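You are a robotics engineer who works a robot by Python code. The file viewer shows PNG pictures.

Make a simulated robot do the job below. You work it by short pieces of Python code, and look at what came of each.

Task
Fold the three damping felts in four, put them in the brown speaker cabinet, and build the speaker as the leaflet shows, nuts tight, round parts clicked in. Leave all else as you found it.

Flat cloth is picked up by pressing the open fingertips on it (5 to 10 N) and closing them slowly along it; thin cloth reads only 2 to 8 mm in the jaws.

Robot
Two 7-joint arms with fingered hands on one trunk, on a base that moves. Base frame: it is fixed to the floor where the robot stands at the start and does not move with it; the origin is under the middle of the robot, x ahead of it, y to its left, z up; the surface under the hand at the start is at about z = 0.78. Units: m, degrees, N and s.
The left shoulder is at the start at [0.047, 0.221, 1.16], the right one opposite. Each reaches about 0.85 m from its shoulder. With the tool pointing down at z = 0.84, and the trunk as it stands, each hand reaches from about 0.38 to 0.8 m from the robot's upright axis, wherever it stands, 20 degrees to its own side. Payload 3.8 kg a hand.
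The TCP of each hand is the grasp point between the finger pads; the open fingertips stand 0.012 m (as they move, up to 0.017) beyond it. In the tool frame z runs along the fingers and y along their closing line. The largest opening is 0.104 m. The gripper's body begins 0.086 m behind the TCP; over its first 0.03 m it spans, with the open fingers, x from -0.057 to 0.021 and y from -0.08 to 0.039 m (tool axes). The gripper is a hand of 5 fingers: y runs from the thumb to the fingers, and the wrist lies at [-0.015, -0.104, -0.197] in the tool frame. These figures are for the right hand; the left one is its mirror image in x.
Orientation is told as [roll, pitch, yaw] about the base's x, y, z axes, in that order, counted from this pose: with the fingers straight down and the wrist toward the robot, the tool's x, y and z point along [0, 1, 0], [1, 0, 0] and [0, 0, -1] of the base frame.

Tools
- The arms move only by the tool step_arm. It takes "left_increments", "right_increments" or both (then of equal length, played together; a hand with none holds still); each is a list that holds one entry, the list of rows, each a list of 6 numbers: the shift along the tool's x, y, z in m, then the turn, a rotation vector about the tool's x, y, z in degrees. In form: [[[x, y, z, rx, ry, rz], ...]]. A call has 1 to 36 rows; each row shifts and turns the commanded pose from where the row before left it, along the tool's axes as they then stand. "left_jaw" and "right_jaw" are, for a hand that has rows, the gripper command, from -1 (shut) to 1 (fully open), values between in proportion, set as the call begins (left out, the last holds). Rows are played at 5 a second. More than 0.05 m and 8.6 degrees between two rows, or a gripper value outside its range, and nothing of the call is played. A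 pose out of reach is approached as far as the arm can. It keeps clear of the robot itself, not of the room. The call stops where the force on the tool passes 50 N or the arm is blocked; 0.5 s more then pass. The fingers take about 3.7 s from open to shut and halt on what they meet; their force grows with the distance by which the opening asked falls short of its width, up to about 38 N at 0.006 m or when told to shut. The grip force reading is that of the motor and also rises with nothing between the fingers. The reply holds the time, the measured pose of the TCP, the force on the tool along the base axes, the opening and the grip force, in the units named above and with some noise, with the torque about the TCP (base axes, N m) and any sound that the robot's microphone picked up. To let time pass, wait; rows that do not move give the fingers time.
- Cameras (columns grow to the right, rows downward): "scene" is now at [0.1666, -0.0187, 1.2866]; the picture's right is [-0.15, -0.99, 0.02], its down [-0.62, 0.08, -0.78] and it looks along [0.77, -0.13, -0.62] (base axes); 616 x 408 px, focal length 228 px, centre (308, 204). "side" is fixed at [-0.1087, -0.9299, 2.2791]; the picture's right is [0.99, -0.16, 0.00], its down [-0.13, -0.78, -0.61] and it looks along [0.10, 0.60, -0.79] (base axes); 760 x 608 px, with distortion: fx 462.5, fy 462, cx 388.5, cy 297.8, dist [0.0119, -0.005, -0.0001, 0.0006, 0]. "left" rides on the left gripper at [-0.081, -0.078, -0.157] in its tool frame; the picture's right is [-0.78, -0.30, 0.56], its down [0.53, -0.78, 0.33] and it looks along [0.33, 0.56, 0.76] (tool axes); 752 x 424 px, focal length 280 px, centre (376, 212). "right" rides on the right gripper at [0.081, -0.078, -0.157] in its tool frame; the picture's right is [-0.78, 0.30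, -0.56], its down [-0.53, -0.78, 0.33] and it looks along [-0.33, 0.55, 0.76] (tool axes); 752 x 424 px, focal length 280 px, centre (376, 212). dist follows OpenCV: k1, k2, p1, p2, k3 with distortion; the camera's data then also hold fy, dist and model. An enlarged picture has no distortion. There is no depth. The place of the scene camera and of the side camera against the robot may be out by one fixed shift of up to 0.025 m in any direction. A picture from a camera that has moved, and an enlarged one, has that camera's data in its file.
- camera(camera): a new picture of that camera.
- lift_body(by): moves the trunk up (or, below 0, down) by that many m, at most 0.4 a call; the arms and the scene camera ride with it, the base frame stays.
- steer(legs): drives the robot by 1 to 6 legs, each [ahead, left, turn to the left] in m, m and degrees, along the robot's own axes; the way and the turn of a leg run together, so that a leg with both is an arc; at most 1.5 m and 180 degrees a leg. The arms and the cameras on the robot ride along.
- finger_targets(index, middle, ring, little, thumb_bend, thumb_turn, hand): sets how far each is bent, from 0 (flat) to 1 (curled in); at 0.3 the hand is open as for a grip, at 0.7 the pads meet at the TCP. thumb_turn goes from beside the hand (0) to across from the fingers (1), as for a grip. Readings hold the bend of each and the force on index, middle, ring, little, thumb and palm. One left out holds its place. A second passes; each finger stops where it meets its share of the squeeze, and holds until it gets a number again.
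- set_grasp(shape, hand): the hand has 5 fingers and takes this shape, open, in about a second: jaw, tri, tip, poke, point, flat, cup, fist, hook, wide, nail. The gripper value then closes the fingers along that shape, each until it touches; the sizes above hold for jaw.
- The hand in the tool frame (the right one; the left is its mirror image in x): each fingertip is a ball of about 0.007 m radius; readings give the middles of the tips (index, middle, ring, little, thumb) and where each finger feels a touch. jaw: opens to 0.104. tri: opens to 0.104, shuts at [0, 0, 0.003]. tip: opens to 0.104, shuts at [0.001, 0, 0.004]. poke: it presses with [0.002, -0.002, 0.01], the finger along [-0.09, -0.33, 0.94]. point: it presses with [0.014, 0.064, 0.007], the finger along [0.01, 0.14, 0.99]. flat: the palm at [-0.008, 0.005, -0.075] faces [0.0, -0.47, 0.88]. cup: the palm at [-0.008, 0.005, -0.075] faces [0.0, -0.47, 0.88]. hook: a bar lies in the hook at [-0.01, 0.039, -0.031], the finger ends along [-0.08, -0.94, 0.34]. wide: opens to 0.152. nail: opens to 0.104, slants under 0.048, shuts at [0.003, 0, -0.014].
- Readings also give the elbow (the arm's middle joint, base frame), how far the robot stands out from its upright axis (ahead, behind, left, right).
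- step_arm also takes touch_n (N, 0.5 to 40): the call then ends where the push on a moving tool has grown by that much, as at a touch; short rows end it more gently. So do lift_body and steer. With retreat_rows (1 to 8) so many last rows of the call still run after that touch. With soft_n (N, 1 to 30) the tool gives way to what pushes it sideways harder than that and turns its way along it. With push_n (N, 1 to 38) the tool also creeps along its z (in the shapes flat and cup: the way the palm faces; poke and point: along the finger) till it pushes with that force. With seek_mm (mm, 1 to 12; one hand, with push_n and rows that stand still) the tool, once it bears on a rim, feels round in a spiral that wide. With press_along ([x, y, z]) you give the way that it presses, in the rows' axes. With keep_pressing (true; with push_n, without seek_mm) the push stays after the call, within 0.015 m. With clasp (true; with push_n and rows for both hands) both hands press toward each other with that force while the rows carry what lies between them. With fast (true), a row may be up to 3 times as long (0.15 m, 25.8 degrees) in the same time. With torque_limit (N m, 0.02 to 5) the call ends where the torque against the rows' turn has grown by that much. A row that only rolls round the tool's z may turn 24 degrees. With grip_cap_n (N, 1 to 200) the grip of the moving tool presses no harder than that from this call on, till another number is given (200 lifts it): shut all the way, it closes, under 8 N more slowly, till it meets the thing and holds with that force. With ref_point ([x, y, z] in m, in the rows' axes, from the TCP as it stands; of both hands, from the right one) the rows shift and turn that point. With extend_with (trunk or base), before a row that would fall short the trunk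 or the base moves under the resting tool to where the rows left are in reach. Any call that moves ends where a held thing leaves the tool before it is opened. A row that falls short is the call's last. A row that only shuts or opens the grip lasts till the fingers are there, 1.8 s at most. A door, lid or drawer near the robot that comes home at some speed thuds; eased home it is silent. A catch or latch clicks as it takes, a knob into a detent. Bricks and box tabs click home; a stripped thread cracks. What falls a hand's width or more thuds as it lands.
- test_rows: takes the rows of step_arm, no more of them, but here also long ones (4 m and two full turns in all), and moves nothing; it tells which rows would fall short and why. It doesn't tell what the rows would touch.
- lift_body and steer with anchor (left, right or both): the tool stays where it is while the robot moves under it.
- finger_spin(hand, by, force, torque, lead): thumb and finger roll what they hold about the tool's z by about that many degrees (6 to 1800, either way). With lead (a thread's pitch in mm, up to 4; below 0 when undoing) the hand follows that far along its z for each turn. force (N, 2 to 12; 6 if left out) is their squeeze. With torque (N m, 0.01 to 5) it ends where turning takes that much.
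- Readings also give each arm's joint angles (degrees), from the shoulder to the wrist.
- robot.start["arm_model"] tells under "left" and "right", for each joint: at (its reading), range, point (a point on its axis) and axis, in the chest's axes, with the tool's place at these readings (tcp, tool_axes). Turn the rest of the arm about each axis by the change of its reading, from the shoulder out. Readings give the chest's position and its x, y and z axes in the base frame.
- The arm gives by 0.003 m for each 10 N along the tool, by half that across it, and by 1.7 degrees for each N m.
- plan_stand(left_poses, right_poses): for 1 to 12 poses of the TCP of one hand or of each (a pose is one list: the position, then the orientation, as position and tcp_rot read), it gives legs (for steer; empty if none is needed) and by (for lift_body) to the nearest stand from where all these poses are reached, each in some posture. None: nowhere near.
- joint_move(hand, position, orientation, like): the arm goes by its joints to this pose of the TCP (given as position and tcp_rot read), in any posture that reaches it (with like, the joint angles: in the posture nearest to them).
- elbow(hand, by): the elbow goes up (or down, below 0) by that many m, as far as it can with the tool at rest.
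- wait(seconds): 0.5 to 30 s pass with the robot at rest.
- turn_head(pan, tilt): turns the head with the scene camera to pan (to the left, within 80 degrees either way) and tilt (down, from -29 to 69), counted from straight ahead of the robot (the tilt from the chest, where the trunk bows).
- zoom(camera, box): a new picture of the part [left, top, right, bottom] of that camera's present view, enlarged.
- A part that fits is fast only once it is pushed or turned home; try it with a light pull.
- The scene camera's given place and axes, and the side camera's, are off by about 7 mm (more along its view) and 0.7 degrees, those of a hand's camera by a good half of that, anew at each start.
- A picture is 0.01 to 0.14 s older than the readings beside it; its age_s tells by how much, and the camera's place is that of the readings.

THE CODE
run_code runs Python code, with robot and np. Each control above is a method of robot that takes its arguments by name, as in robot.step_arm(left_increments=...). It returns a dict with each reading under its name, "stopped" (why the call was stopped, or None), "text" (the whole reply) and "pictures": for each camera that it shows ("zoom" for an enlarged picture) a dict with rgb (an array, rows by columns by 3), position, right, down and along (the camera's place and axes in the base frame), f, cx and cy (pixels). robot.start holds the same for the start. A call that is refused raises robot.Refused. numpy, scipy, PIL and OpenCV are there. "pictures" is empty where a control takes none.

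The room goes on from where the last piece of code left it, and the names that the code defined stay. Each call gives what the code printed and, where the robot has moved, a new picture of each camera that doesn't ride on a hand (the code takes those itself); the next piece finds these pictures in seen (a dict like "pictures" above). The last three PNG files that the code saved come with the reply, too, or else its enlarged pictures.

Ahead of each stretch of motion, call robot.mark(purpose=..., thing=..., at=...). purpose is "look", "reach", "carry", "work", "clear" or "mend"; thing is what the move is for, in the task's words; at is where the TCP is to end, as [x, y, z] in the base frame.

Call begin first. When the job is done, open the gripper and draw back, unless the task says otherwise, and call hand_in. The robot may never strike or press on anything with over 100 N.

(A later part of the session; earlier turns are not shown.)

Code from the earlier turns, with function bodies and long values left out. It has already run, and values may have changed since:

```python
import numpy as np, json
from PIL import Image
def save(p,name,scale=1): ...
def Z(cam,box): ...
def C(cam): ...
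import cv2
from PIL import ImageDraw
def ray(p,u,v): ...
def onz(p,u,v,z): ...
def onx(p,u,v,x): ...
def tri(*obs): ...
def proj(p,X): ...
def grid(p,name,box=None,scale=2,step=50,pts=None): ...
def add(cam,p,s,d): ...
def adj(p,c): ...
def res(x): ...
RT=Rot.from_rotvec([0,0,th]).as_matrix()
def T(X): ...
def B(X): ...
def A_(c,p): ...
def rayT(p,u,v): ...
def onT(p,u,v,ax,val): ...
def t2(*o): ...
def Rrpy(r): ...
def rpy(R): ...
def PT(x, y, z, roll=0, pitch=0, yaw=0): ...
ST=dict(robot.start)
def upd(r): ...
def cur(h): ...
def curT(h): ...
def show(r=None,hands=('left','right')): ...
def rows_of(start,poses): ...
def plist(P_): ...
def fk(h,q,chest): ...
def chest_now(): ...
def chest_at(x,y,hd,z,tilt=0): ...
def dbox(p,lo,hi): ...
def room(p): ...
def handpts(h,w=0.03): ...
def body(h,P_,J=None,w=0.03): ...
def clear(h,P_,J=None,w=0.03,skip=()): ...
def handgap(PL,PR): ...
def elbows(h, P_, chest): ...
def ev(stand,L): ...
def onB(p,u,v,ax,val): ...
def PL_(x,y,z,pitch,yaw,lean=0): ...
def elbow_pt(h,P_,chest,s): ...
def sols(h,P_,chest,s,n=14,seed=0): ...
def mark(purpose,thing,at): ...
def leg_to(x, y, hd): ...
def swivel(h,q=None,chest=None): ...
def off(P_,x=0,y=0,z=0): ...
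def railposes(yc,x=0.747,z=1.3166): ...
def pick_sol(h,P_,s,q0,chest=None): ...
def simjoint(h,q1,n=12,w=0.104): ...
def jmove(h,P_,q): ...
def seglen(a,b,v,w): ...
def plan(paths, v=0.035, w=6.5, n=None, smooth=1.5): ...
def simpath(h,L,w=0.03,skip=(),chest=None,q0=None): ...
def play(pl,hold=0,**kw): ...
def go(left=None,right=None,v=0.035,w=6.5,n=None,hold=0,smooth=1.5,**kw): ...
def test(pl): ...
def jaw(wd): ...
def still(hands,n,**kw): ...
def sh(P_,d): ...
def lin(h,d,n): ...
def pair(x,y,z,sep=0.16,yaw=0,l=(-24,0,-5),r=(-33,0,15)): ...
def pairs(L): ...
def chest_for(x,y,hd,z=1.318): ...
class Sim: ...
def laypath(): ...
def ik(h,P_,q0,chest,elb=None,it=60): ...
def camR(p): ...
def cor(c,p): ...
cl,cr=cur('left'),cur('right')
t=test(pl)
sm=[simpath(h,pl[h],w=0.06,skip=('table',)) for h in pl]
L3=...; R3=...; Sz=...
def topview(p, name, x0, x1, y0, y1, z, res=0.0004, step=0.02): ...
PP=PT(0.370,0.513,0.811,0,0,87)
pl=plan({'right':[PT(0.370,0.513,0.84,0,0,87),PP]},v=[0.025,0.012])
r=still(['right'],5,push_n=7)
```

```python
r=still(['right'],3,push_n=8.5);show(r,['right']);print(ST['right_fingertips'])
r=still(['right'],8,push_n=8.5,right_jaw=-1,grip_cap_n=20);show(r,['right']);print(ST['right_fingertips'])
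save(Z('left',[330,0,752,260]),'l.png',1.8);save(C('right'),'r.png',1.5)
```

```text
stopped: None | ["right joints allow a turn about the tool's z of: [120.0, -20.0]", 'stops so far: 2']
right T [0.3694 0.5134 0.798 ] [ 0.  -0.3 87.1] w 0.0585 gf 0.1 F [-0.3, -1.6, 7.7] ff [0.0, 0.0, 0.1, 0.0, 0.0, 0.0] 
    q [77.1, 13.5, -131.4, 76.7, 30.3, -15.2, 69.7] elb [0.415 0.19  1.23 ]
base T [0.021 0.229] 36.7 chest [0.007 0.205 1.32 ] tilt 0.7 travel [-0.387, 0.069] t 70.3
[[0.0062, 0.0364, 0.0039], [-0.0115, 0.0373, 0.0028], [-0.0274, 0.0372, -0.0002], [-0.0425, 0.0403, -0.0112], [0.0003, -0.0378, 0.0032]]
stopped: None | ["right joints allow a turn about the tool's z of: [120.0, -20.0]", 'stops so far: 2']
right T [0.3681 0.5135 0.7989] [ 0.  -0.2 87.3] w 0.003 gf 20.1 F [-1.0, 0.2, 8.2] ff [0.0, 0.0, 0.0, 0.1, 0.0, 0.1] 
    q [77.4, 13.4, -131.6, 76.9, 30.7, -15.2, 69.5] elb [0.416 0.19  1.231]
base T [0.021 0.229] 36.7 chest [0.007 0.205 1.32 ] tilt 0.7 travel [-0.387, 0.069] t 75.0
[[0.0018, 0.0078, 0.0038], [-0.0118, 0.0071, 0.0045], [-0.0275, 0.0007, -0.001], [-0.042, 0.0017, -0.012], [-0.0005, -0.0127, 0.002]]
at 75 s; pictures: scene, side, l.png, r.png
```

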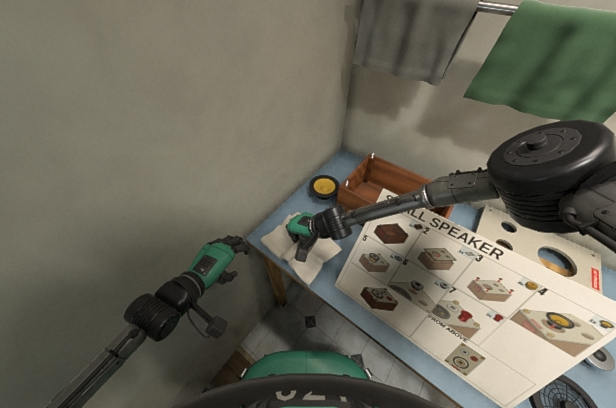

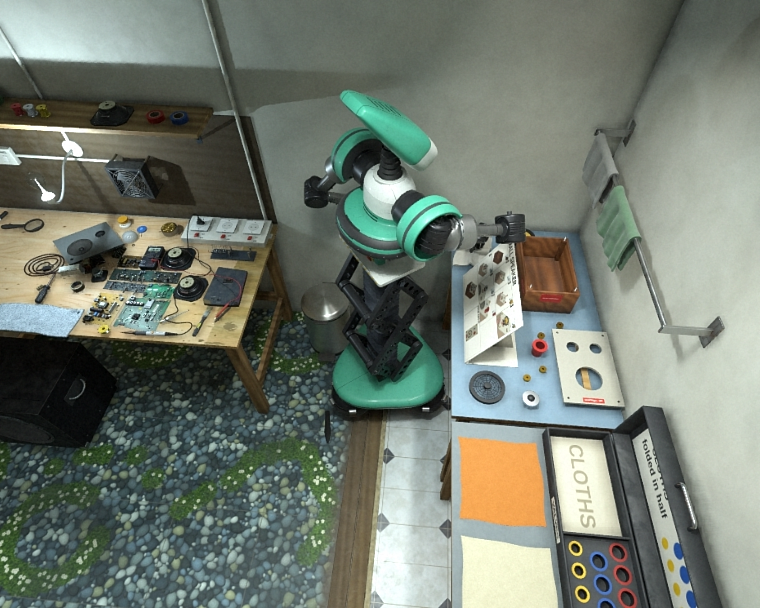

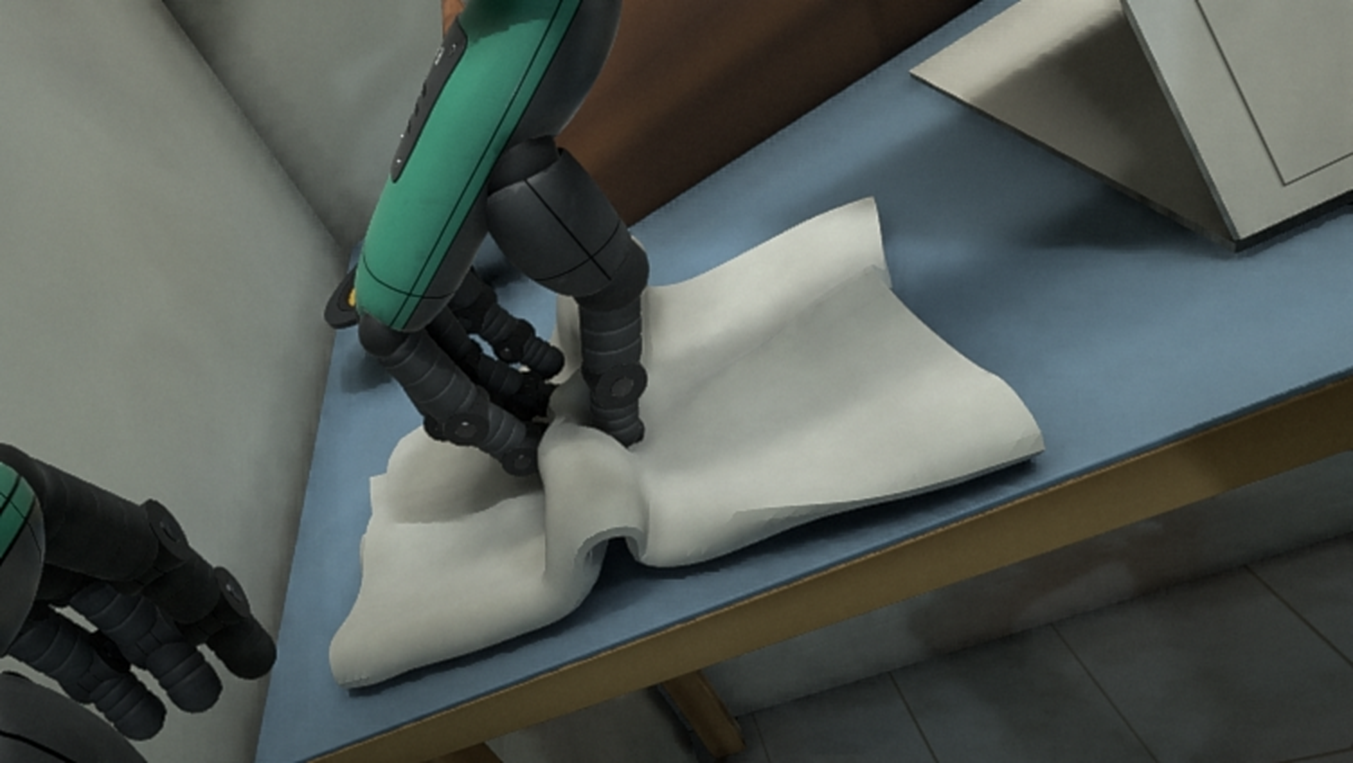

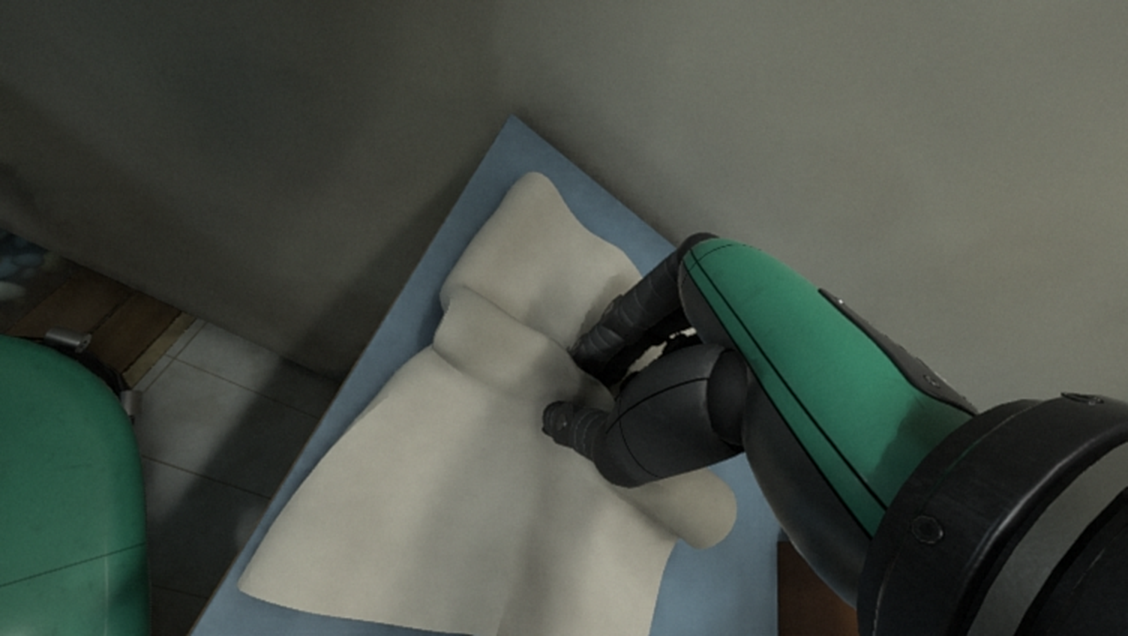

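```python
mark('carry','white damping felt',B([0.64,0.345,0.83]))
r=go(right=[PT(0.369,0.513,0.83,0,0,87),PT(0.375,0.51,0.945,0,0,88)],v=[0.01,0.02]);show(r,['right'])
save(Z('left',[330,0,752,260]),'l.png',1.8);save(C('right'),'r.png',1.5);save(Z('scene',[220,160,380,310]),'a.png',1.5)
```

```text
stopped: None | ["right joints allow a turn about the tool's z of: [180.0, 0.0]", 'stops so far: 2']
right T [0.3763 0.5106 0.9408] [ 0.1  0.4 87.8] w 0.0 gf 20.0 F [0.1, -0.1, -0.5] ff [0.1, 0.0, 0.0, 0.0, 0.0, 0.0] 
    q [96.4, 23.2, -127.5, 98.0, 57.2, -23.9, 49.0] elb [0.444 0.152 1.327]
base T [0.021 0.229] 36.7 chest [0.008 0.205 1.321] tilt 0.8 travel [-0.388, 0.069] t 77.8
at 79 s; pictures: scene, side, l.png, r.png, a.png
```

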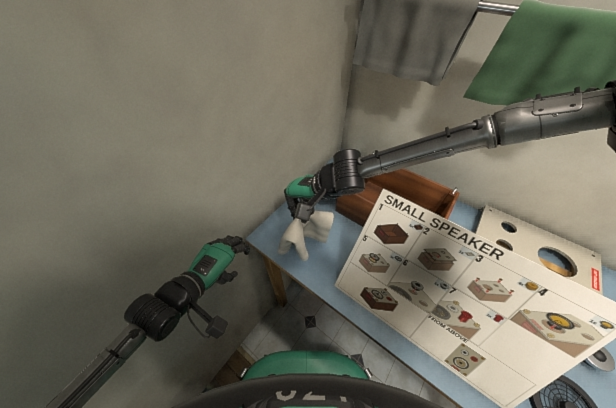

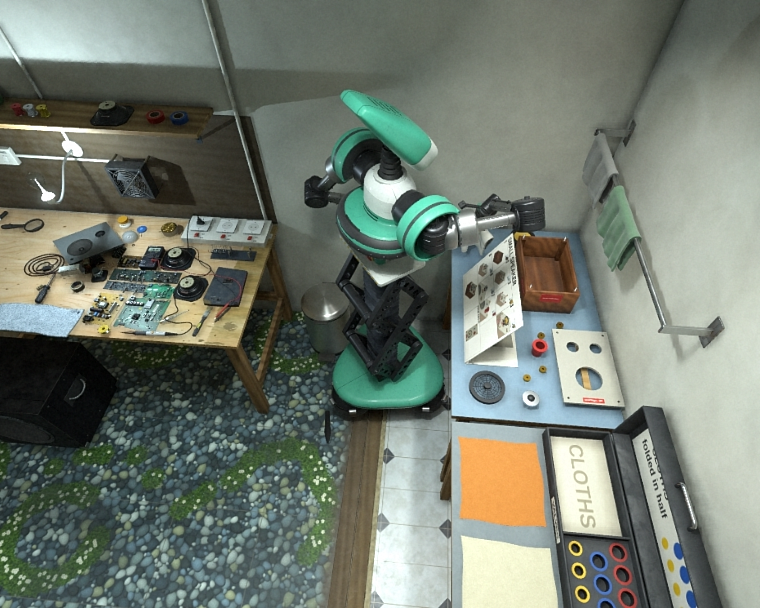

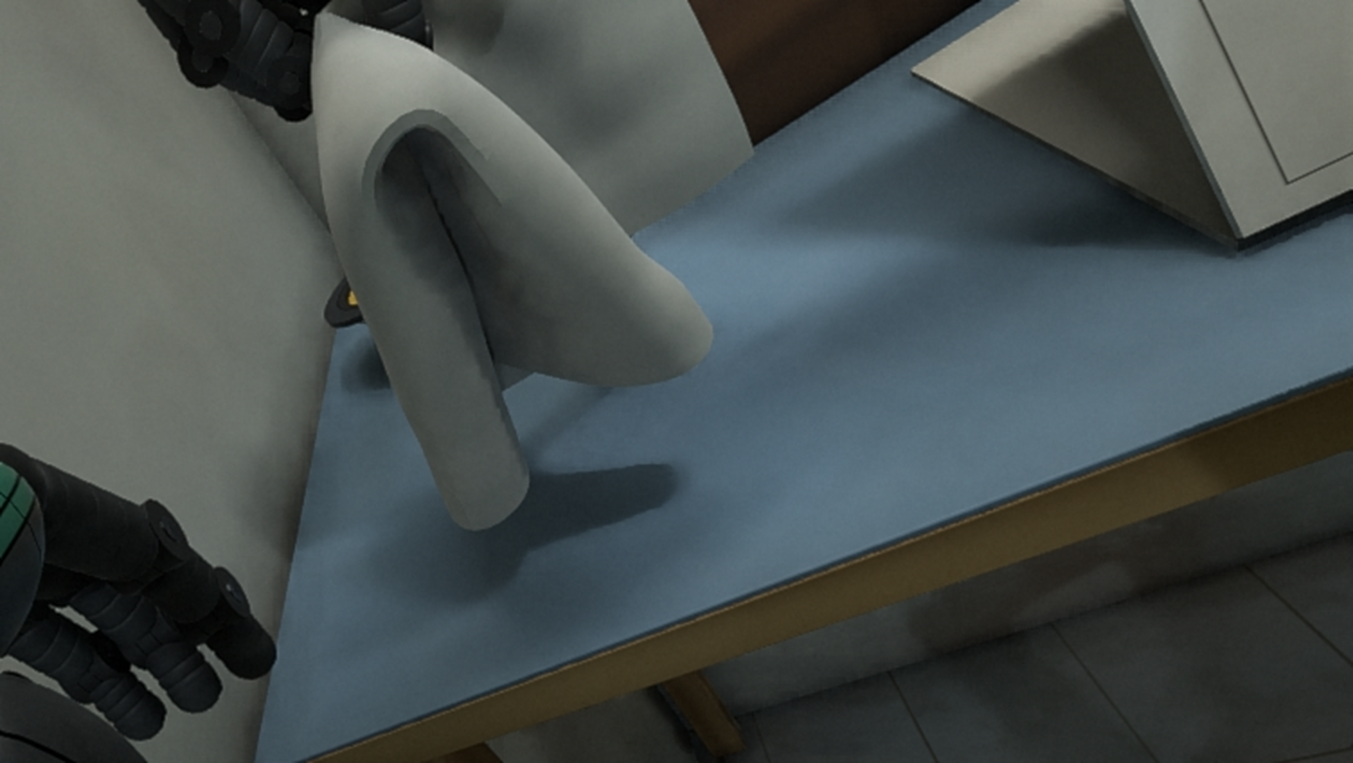

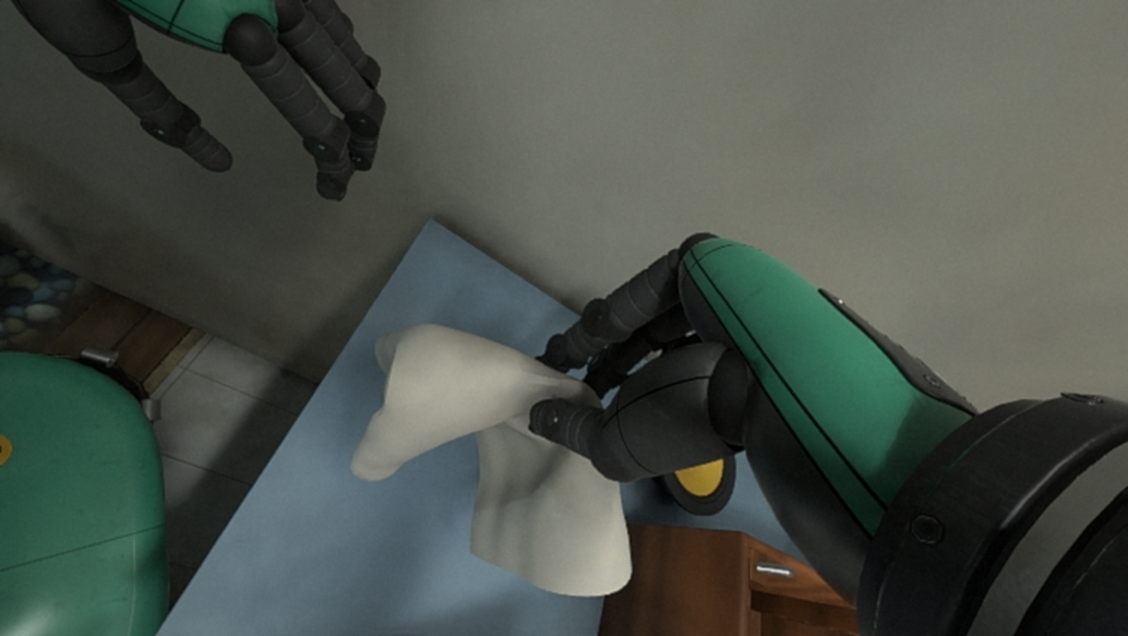

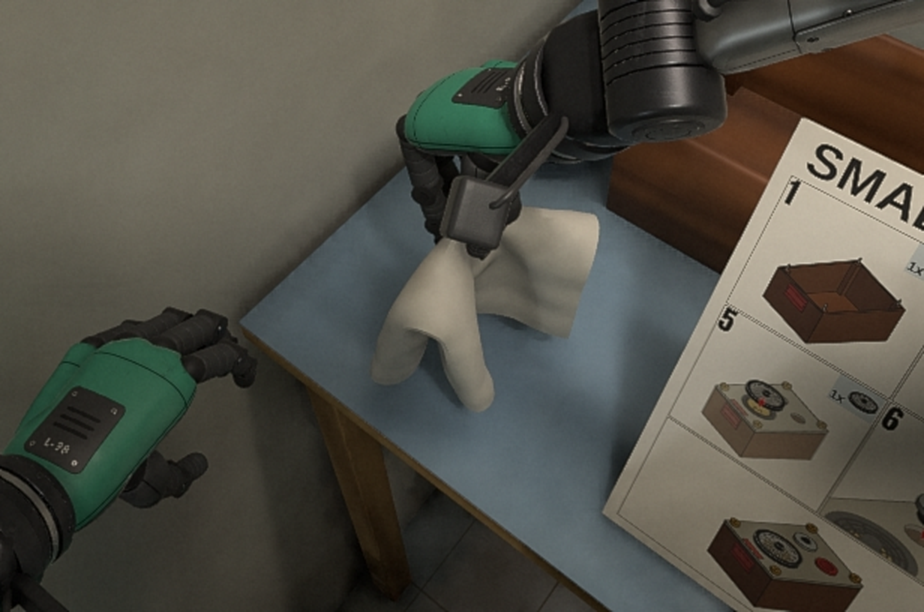

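```python
Lh=cor('L',Z('left',[330,0,752,260]));Rh=cor('R',C('right'));Sh=cor('S',Z('scene',[220,160,380,310]))
def t3(l=None,r=None,s=None):
    o=[(p,a[0]/k,a[1]/k) for p,a,k in((Lh,l,1.8),(Rh,r,1.5),(Sh,s,1.5)) if a is not None];X,e=tri(*o);return np.round(T(X)-curT('right')[:3],3),np.round(e,3)
print('ridge near',t3((428,110),(388,372),(418,328)))
print('ridge far',t3(None,(631,580),(598,220)))
print('near right',t3((700,345),(365,468),(480,405)))
print('near left',t3((480,520),(382,348),(382,378)))
print('far right',t3((752,155),(471,551),(571,338)))
Dk=cor('D',Z('side',[505,220,595,320]));save(Dk,'a.png',1.6)
save(topview(Dk,None,0.52,0.77,0.17,0.52,0.914,0.0004),'b.png')
```

```text
ridge near (array([-0.071, -0.024, -0.008]), array([0.001, 0.001, 0.002]))
ridge far (array([ 0.061, -0.063, -0.008]), array([0.004, 0.004]))
near right (array([-0.048, -0.05 , -0.108]), array([0.002, 0.004, 0.006]))
near left (array([-0.072,  0.019, -0.113]), array([0.004, 0.003, 0.006]))
far right (array([ 0.022, -0.076, -0.095]), array([0.007, 0.009, 0.002]))
at 81 s; pictures: a.png, b.png
```

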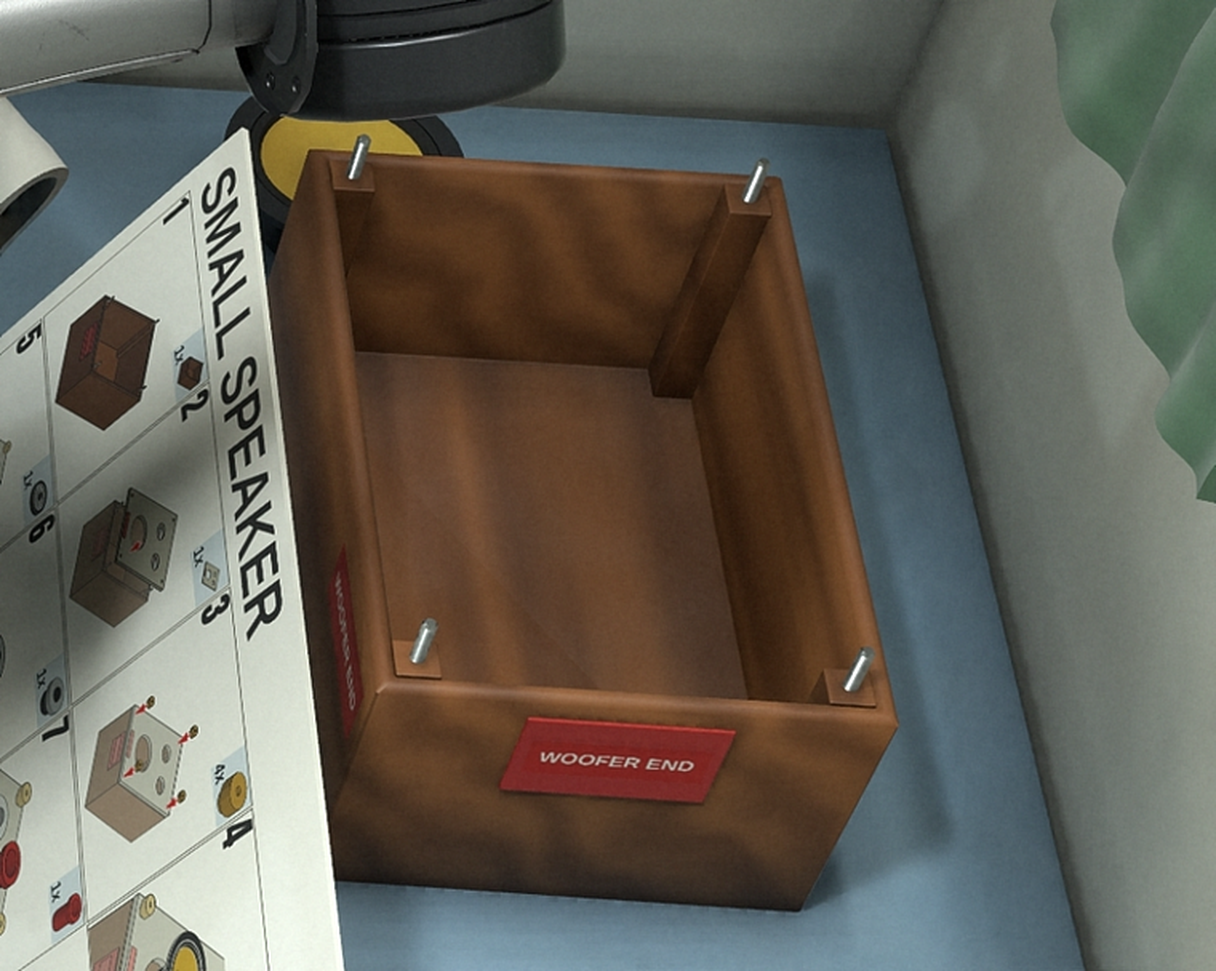

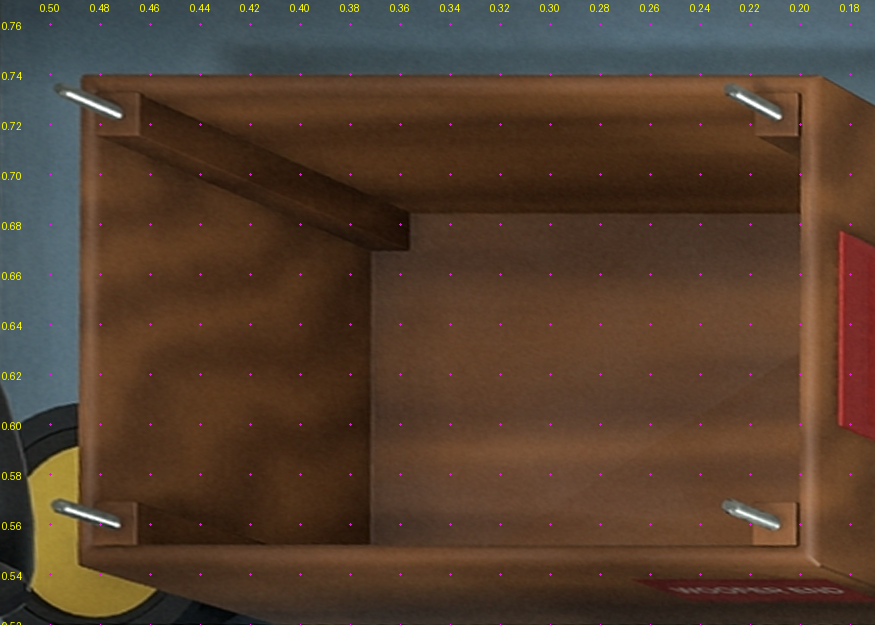

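```python
way1=[PT(0.44,0.50,1.06,0,0,88),PT(0.60,0.43,1.08,0,4,88),PT(0.646,0.305,1.05,0,10,90),PT(0.646,0.295,0.925,0,15,90)]
way2=[PT(0.646,0.335,0.895,0,15,90),PT(0.646,0.365,0.862,0,12,90),PT(0.646,0.39,0.822,0,8,90)]
pl=plan({'right':way1+way2},v=0.03);print(test(pl),simpath('right',pl['right']))
with Sim() as s: s.go('a',{'right':way1});s.go('b',{'right':way2},w=0.04)
```

```text
['every row is in reach'] {'worst': (0.024, 'cab', 10), 'row': 23, 'n': 26, 'err': np.float64(0.0001), 'q': array([  66.,   19., -106.,   22.,  135.,  -45.,  -71.]), 'sw': (108.7, 0.62)}
   a r (0.036, 'cab', 9) row 17 / 18 err 0.0002 [  90   47 -122   67  121  -44  -48] (116.4, 0.55)
   b r (0.024, 'cab', 10) row 3 / 6 err 0.0001 [  66   19 -106   22  136  -45  -71] (108.9, 0.62)
at 81 s; pictures: scene, side
```

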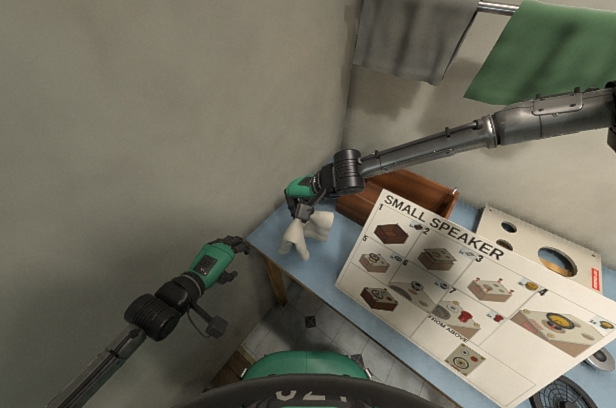

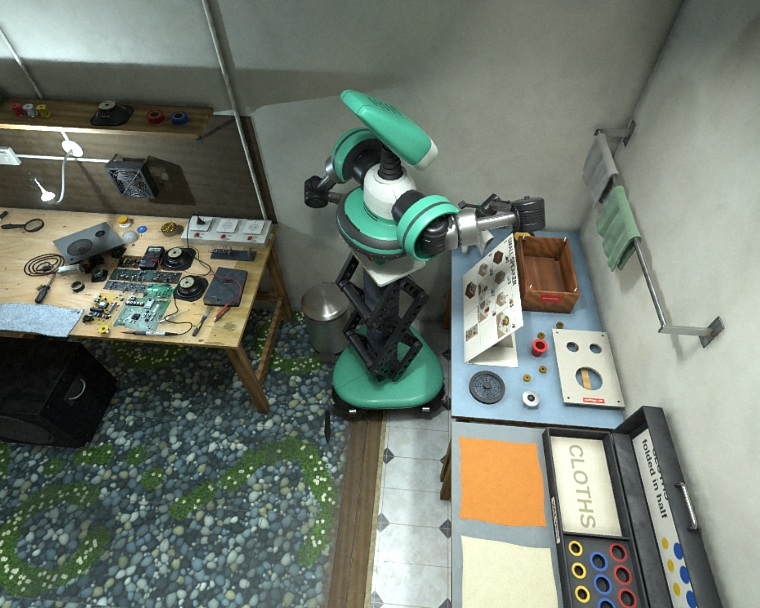

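```python
way1=[PT(0.44,0.50,1.06,0,0,88),PT(0.60,0.43,1.08,0,4,88),PT(0.646,0.30,1.05,0,10,90),PT(0.646,0.288,0.925,0,15,90)]
r=go(right=way1,v=[0.03,0.03,0.03,0.02]);show(r,['right'])
save(Z('side',[505,215,600,320]),'a.png',1.5);save(C('right'),'r.png',1.5)
```

```text
stopped: None | ["right joints allow a turn about the tool's z of: [20.0, -40.0]", 'stops so far: 2']
right T [0.6455 0.2865 0.9255] [-0.3 14.9 89.8] w 0.0 gf 19.9 F [0.1, -0.1, -0.4] ff [0.0, 0.0, 0.1, 0.0, 0.0, 0.0] 
    q [86.7, 49.1, -115.4, 67.4, 116.2, -46.0, -46.6] elb [0.457 0.024 1.289]
base T [0.021 0.229] 36.7 chest [0.008 0.205 1.32 ] tilt 0.8 travel [-0.388, 0.069] t 86.8
at 87 s; pictures: scene, side, a.png, r.png
```

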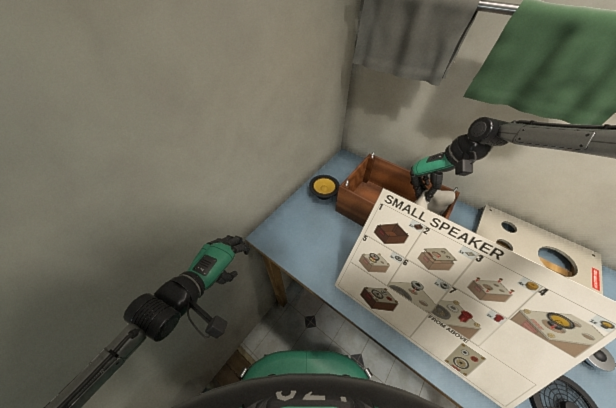

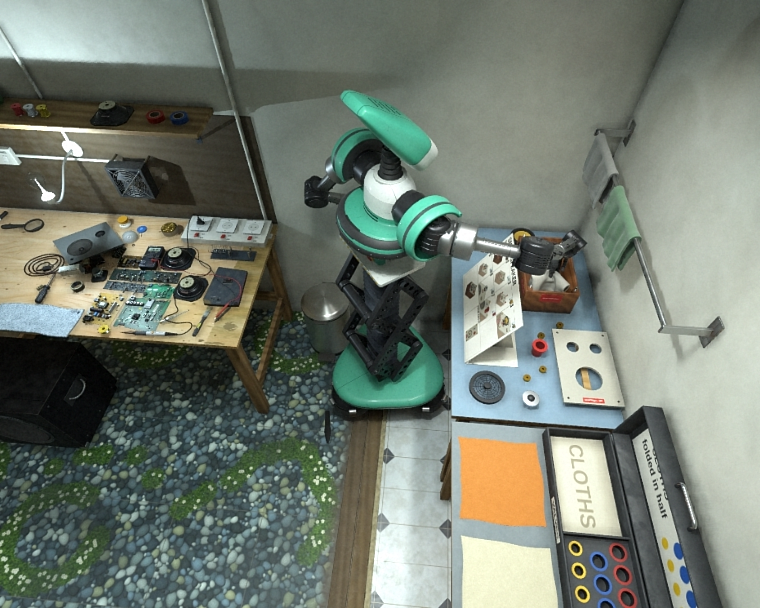

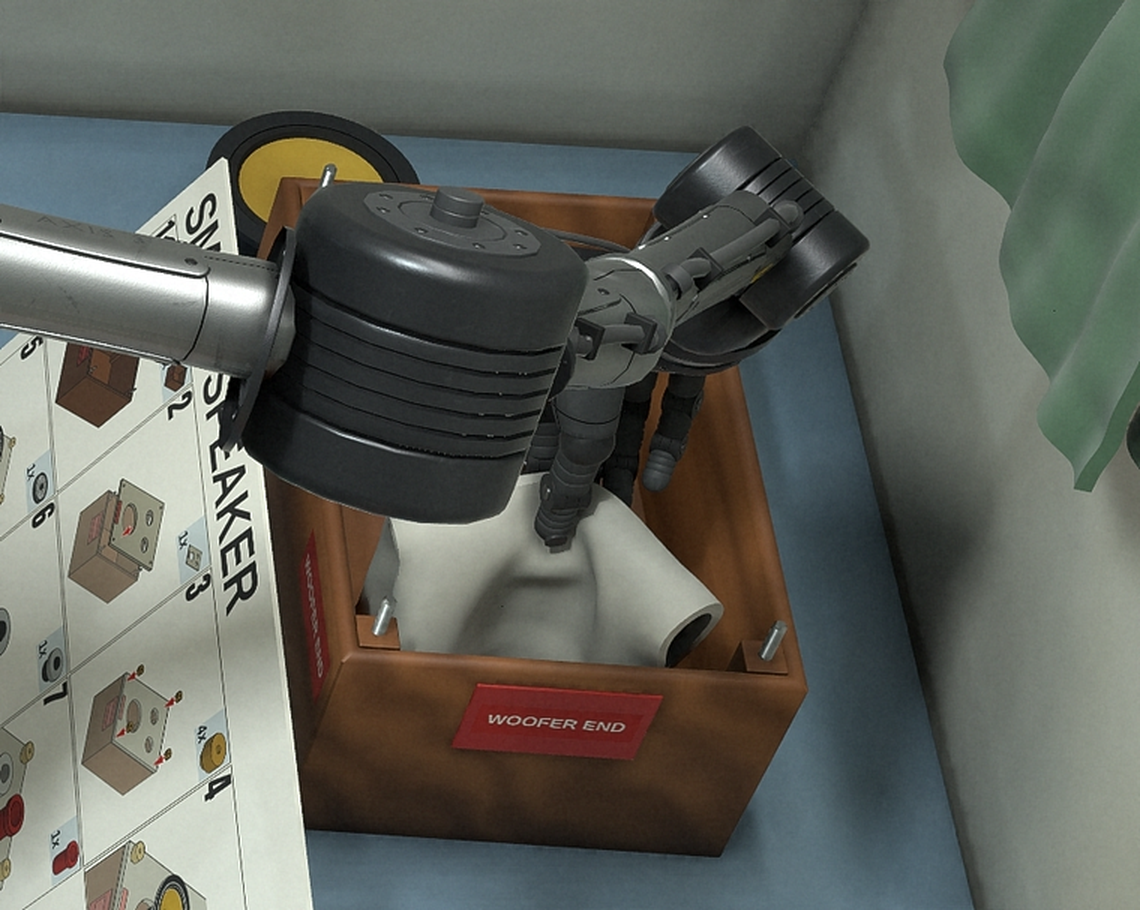

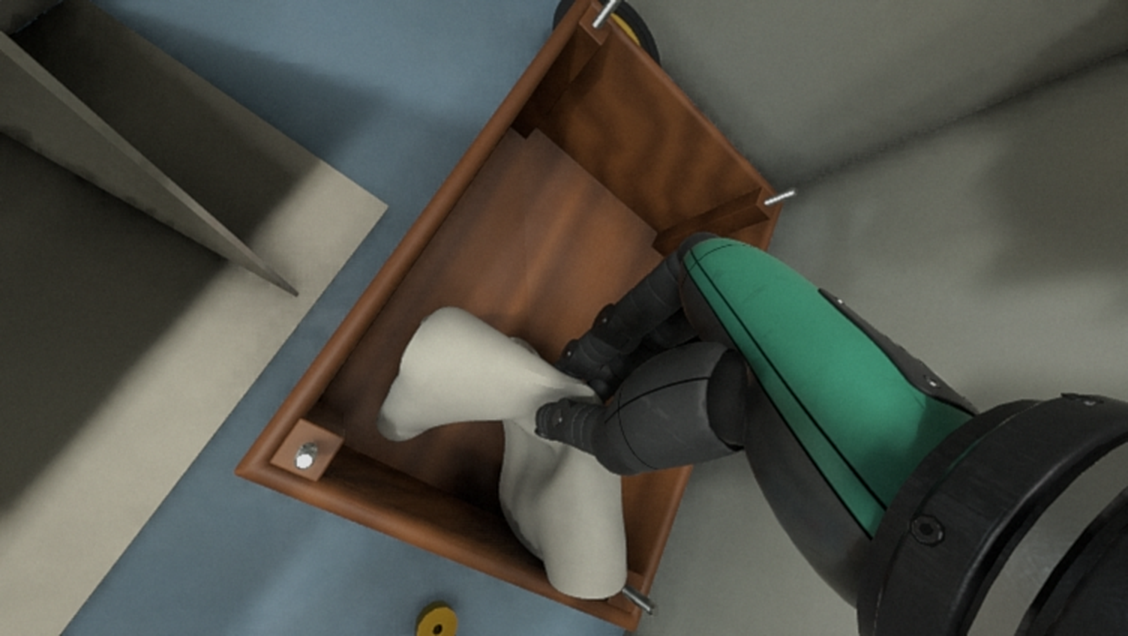

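```python
way2=[PT(0.644,0.30,0.908,0,15,90),PT(0.644,0.345,0.885,0,15,90),PT(0.643,0.37,0.857,0,12,90),PT(0.643,0.385,0.824,0,7,90)]
pl=plan({'right':way2},v=0.013);print(test(pl))
r=play(pl);show(r,['right'])
save(Z('side',[505,215,600,320]),'a.png',1.5);save(C('right'),'r.png',1.5)
```

```text
['every row is in reach']
stopped: None | ["right joints allow a turn about the tool's z of: [20.0, 0.0]", 'stops so far: 2']
right T [0.6427 0.3851 0.8242] [ 0.1  7.2 89.6] w 0.0 gf 19.9 F [0.1, 0.3, 1.5] ff [0.1, 0.0, 0.0, 0.0, 0.1, 0.0] 
    q [65.1, 22.3, -98.6, 26.4, 127.2, -44.5, -67.9] elb [0.418 0.145 1.191]
base T [0.021 0.229] 36.7 chest [0.007 0.205 1.32 ] tilt 0.8 travel [-0.388, 0.069] t 89.9
at 90 s; pictures: scene, side, a.png, r.png
```

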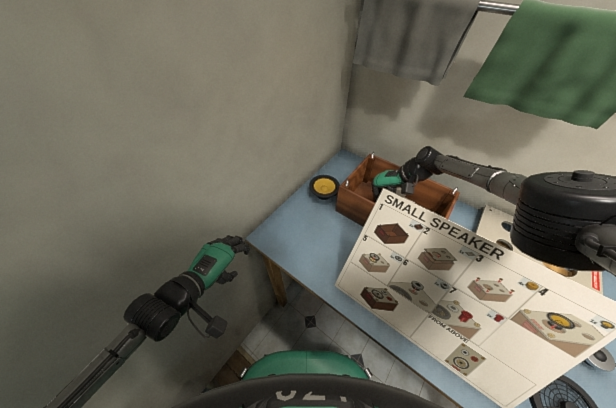

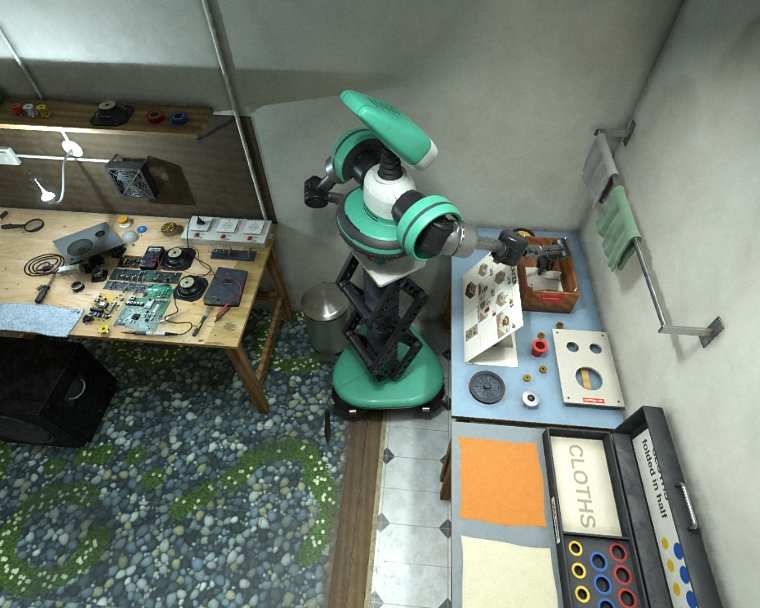

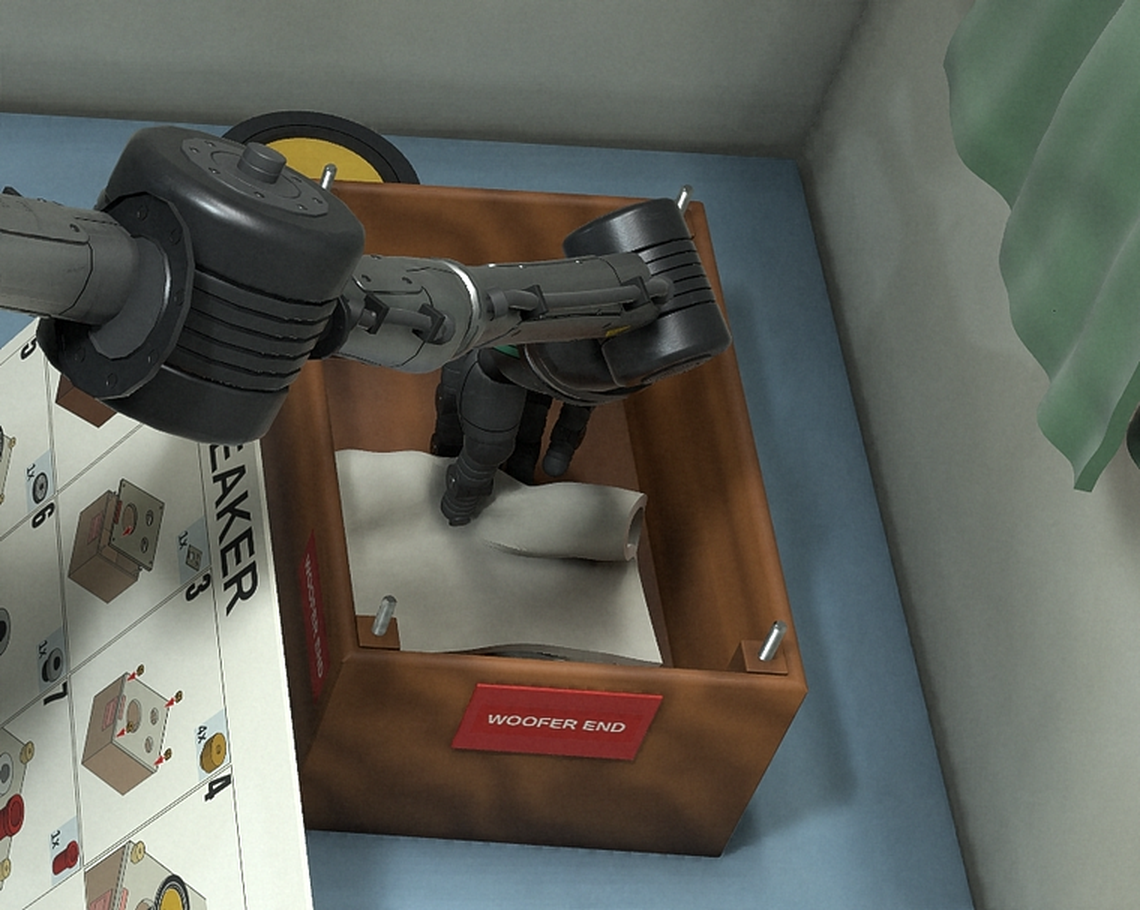

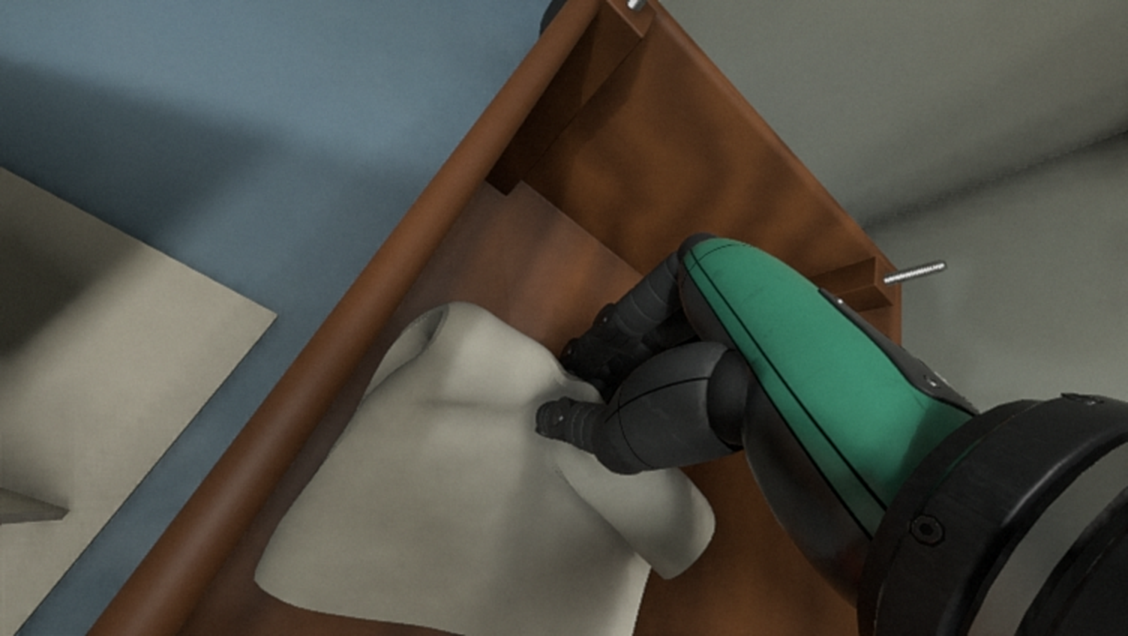

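```python
mark('clear','white damping felt',B([0.63,0.33,1.02]))
r=go(right=[PT(0.643,0.387,0.829,0,7,90)],n=5,right_jaw=jaw(0.04))
r=go(right=[PT(0.643,0.395,0.87,0,5,90),PT(0.64,0.36,1.0,0,0,85)],v=[0.015,0.03]);show(r,['right'])
Dk=cor('D',Z('side',[505,215,600,320]));save(Dk,'a.png',1.5);Rk=cor('R',C('right'));save(Rk,'r.png',2)
topview(Rk,'b.png',0.53,0.76,0.18,0.5,0.81)
```

```text
stopped: None | ["right joints allow a turn about the tool's z of: [10.0, -50.0]", 'stops so far: 2']
right T [0.6395 0.3587 1.0009] [ 0.  -0.3 85.1] w 0.0414 gf 0.0 F [-0.3, 0.0, 0.0] ff [0.0, 0.0, 0.0, 0.1, 0.0, 0.1] 
    q [90.2, 52.5, -109.6, 75.3, 119.4, -39.0, -41.0] elb [0.455 0.009 1.305]
base T [0.021 0.229] 36.7 chest [0.008 0.205 1.32 ] tilt 0.8 travel [-0.388, 0.069] t 94.0
at 94 s; pictures: scene, side, a.png, r.png, b.png
```

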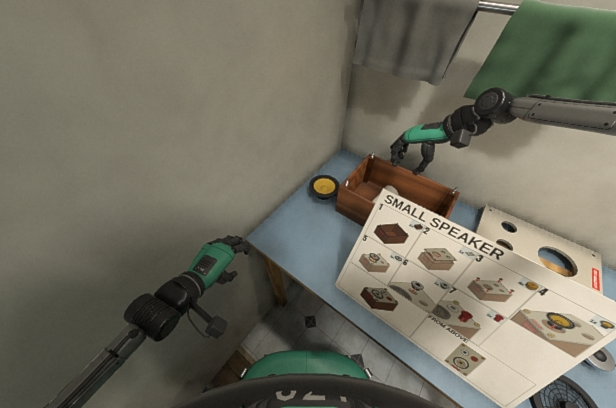

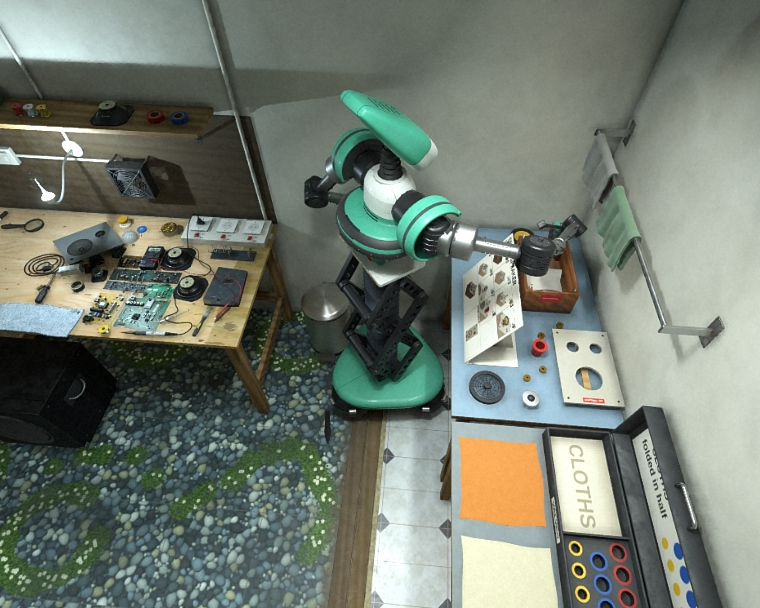

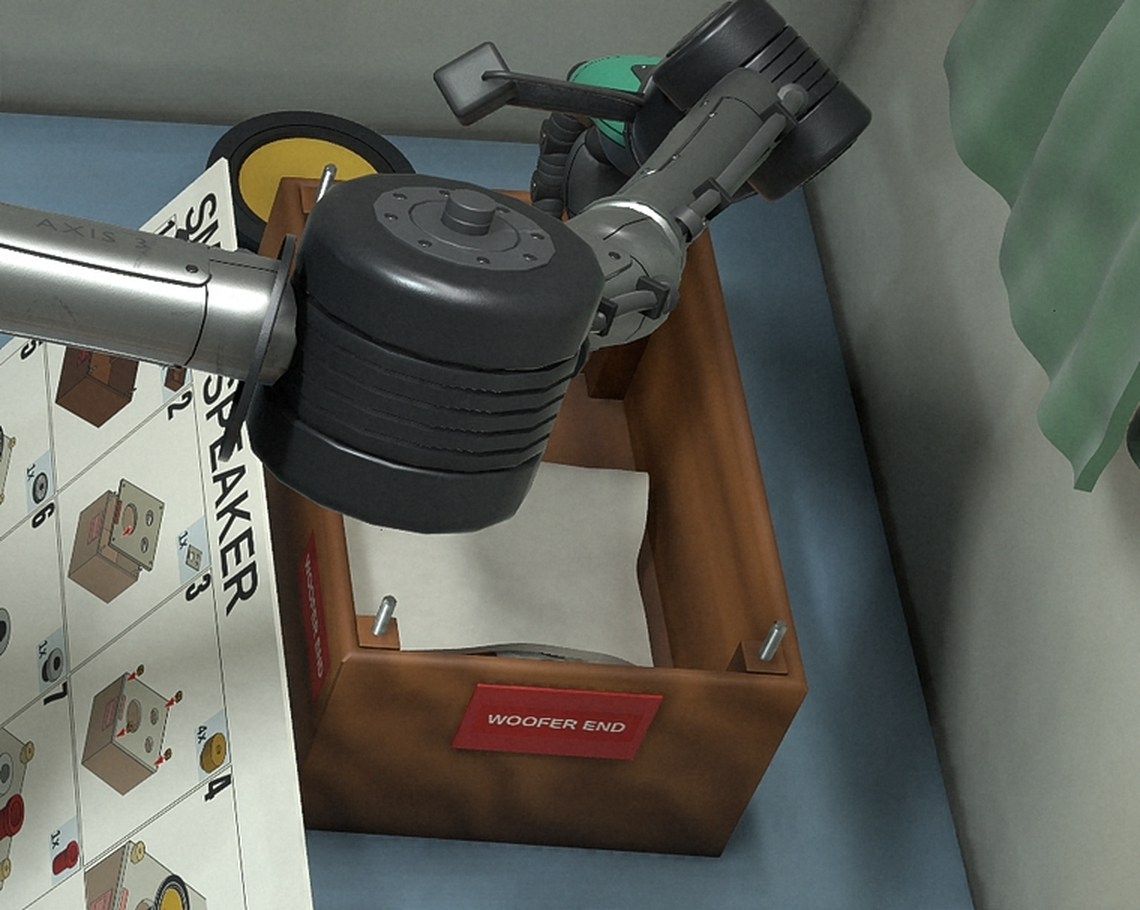

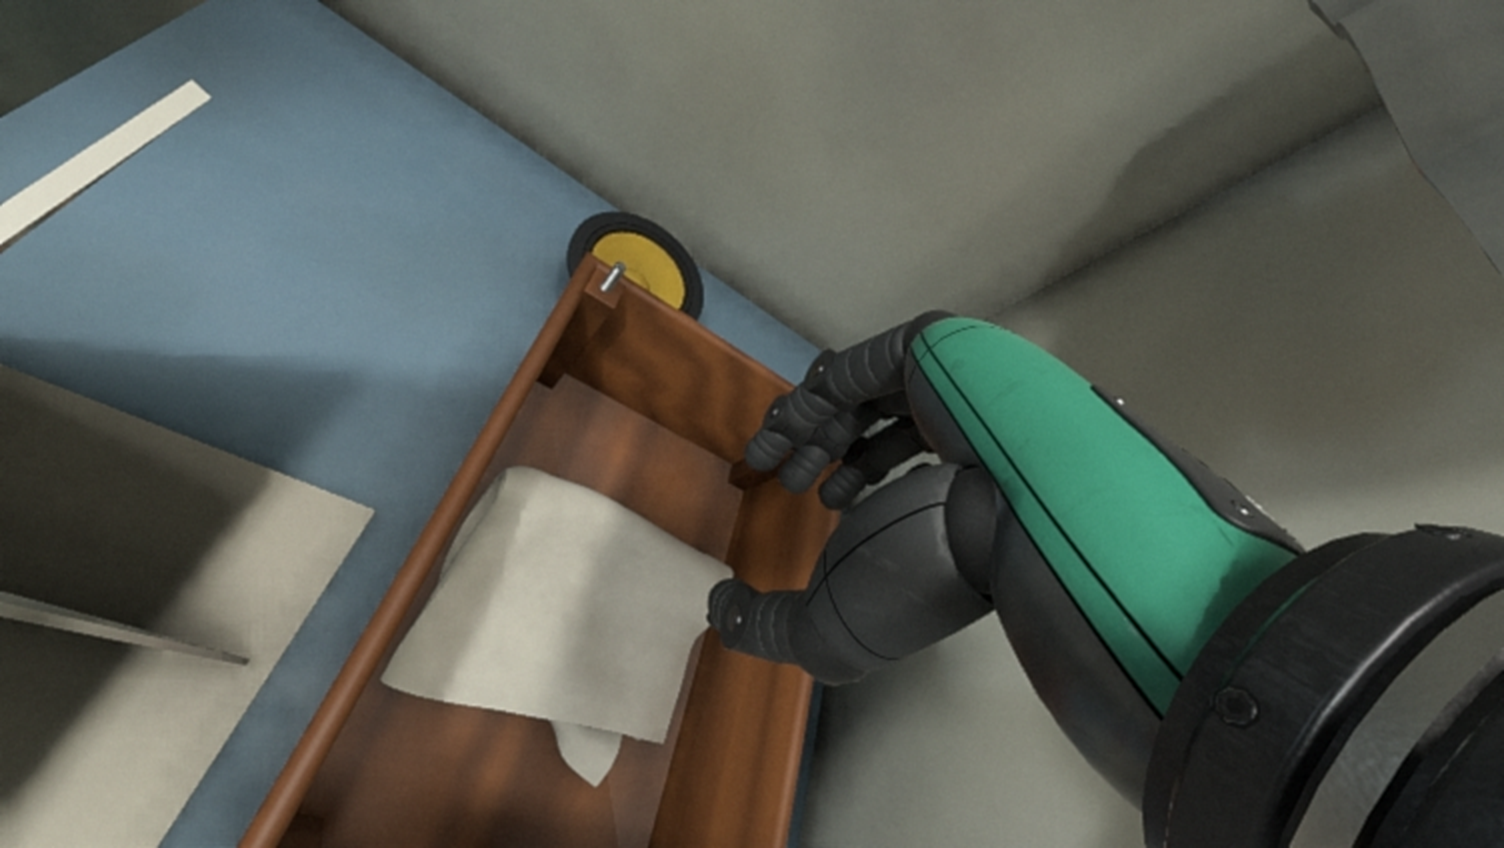

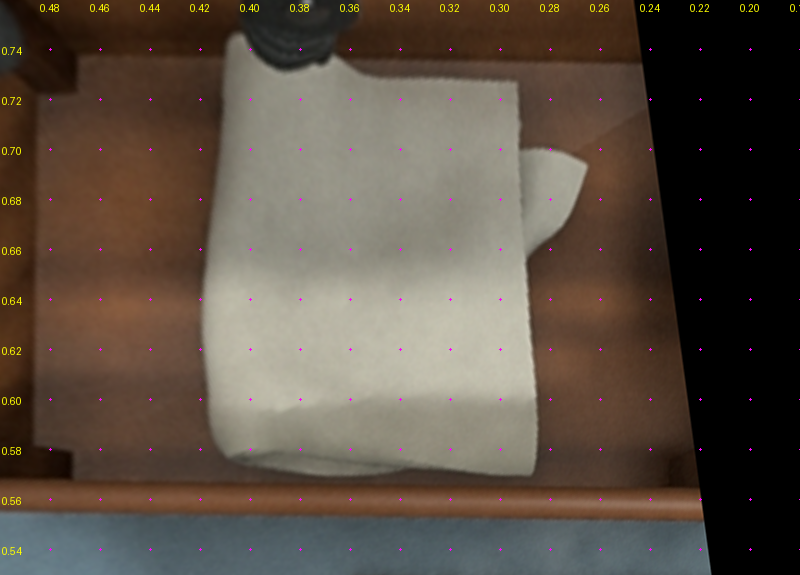

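```python
save(Z('right',[180,290,370,410]),'r.png',1.6);save(Z('side',[532,275,572,300]),'a.png',1.5)
```

```text
at 94 s; pictures: r.png, a.png
```

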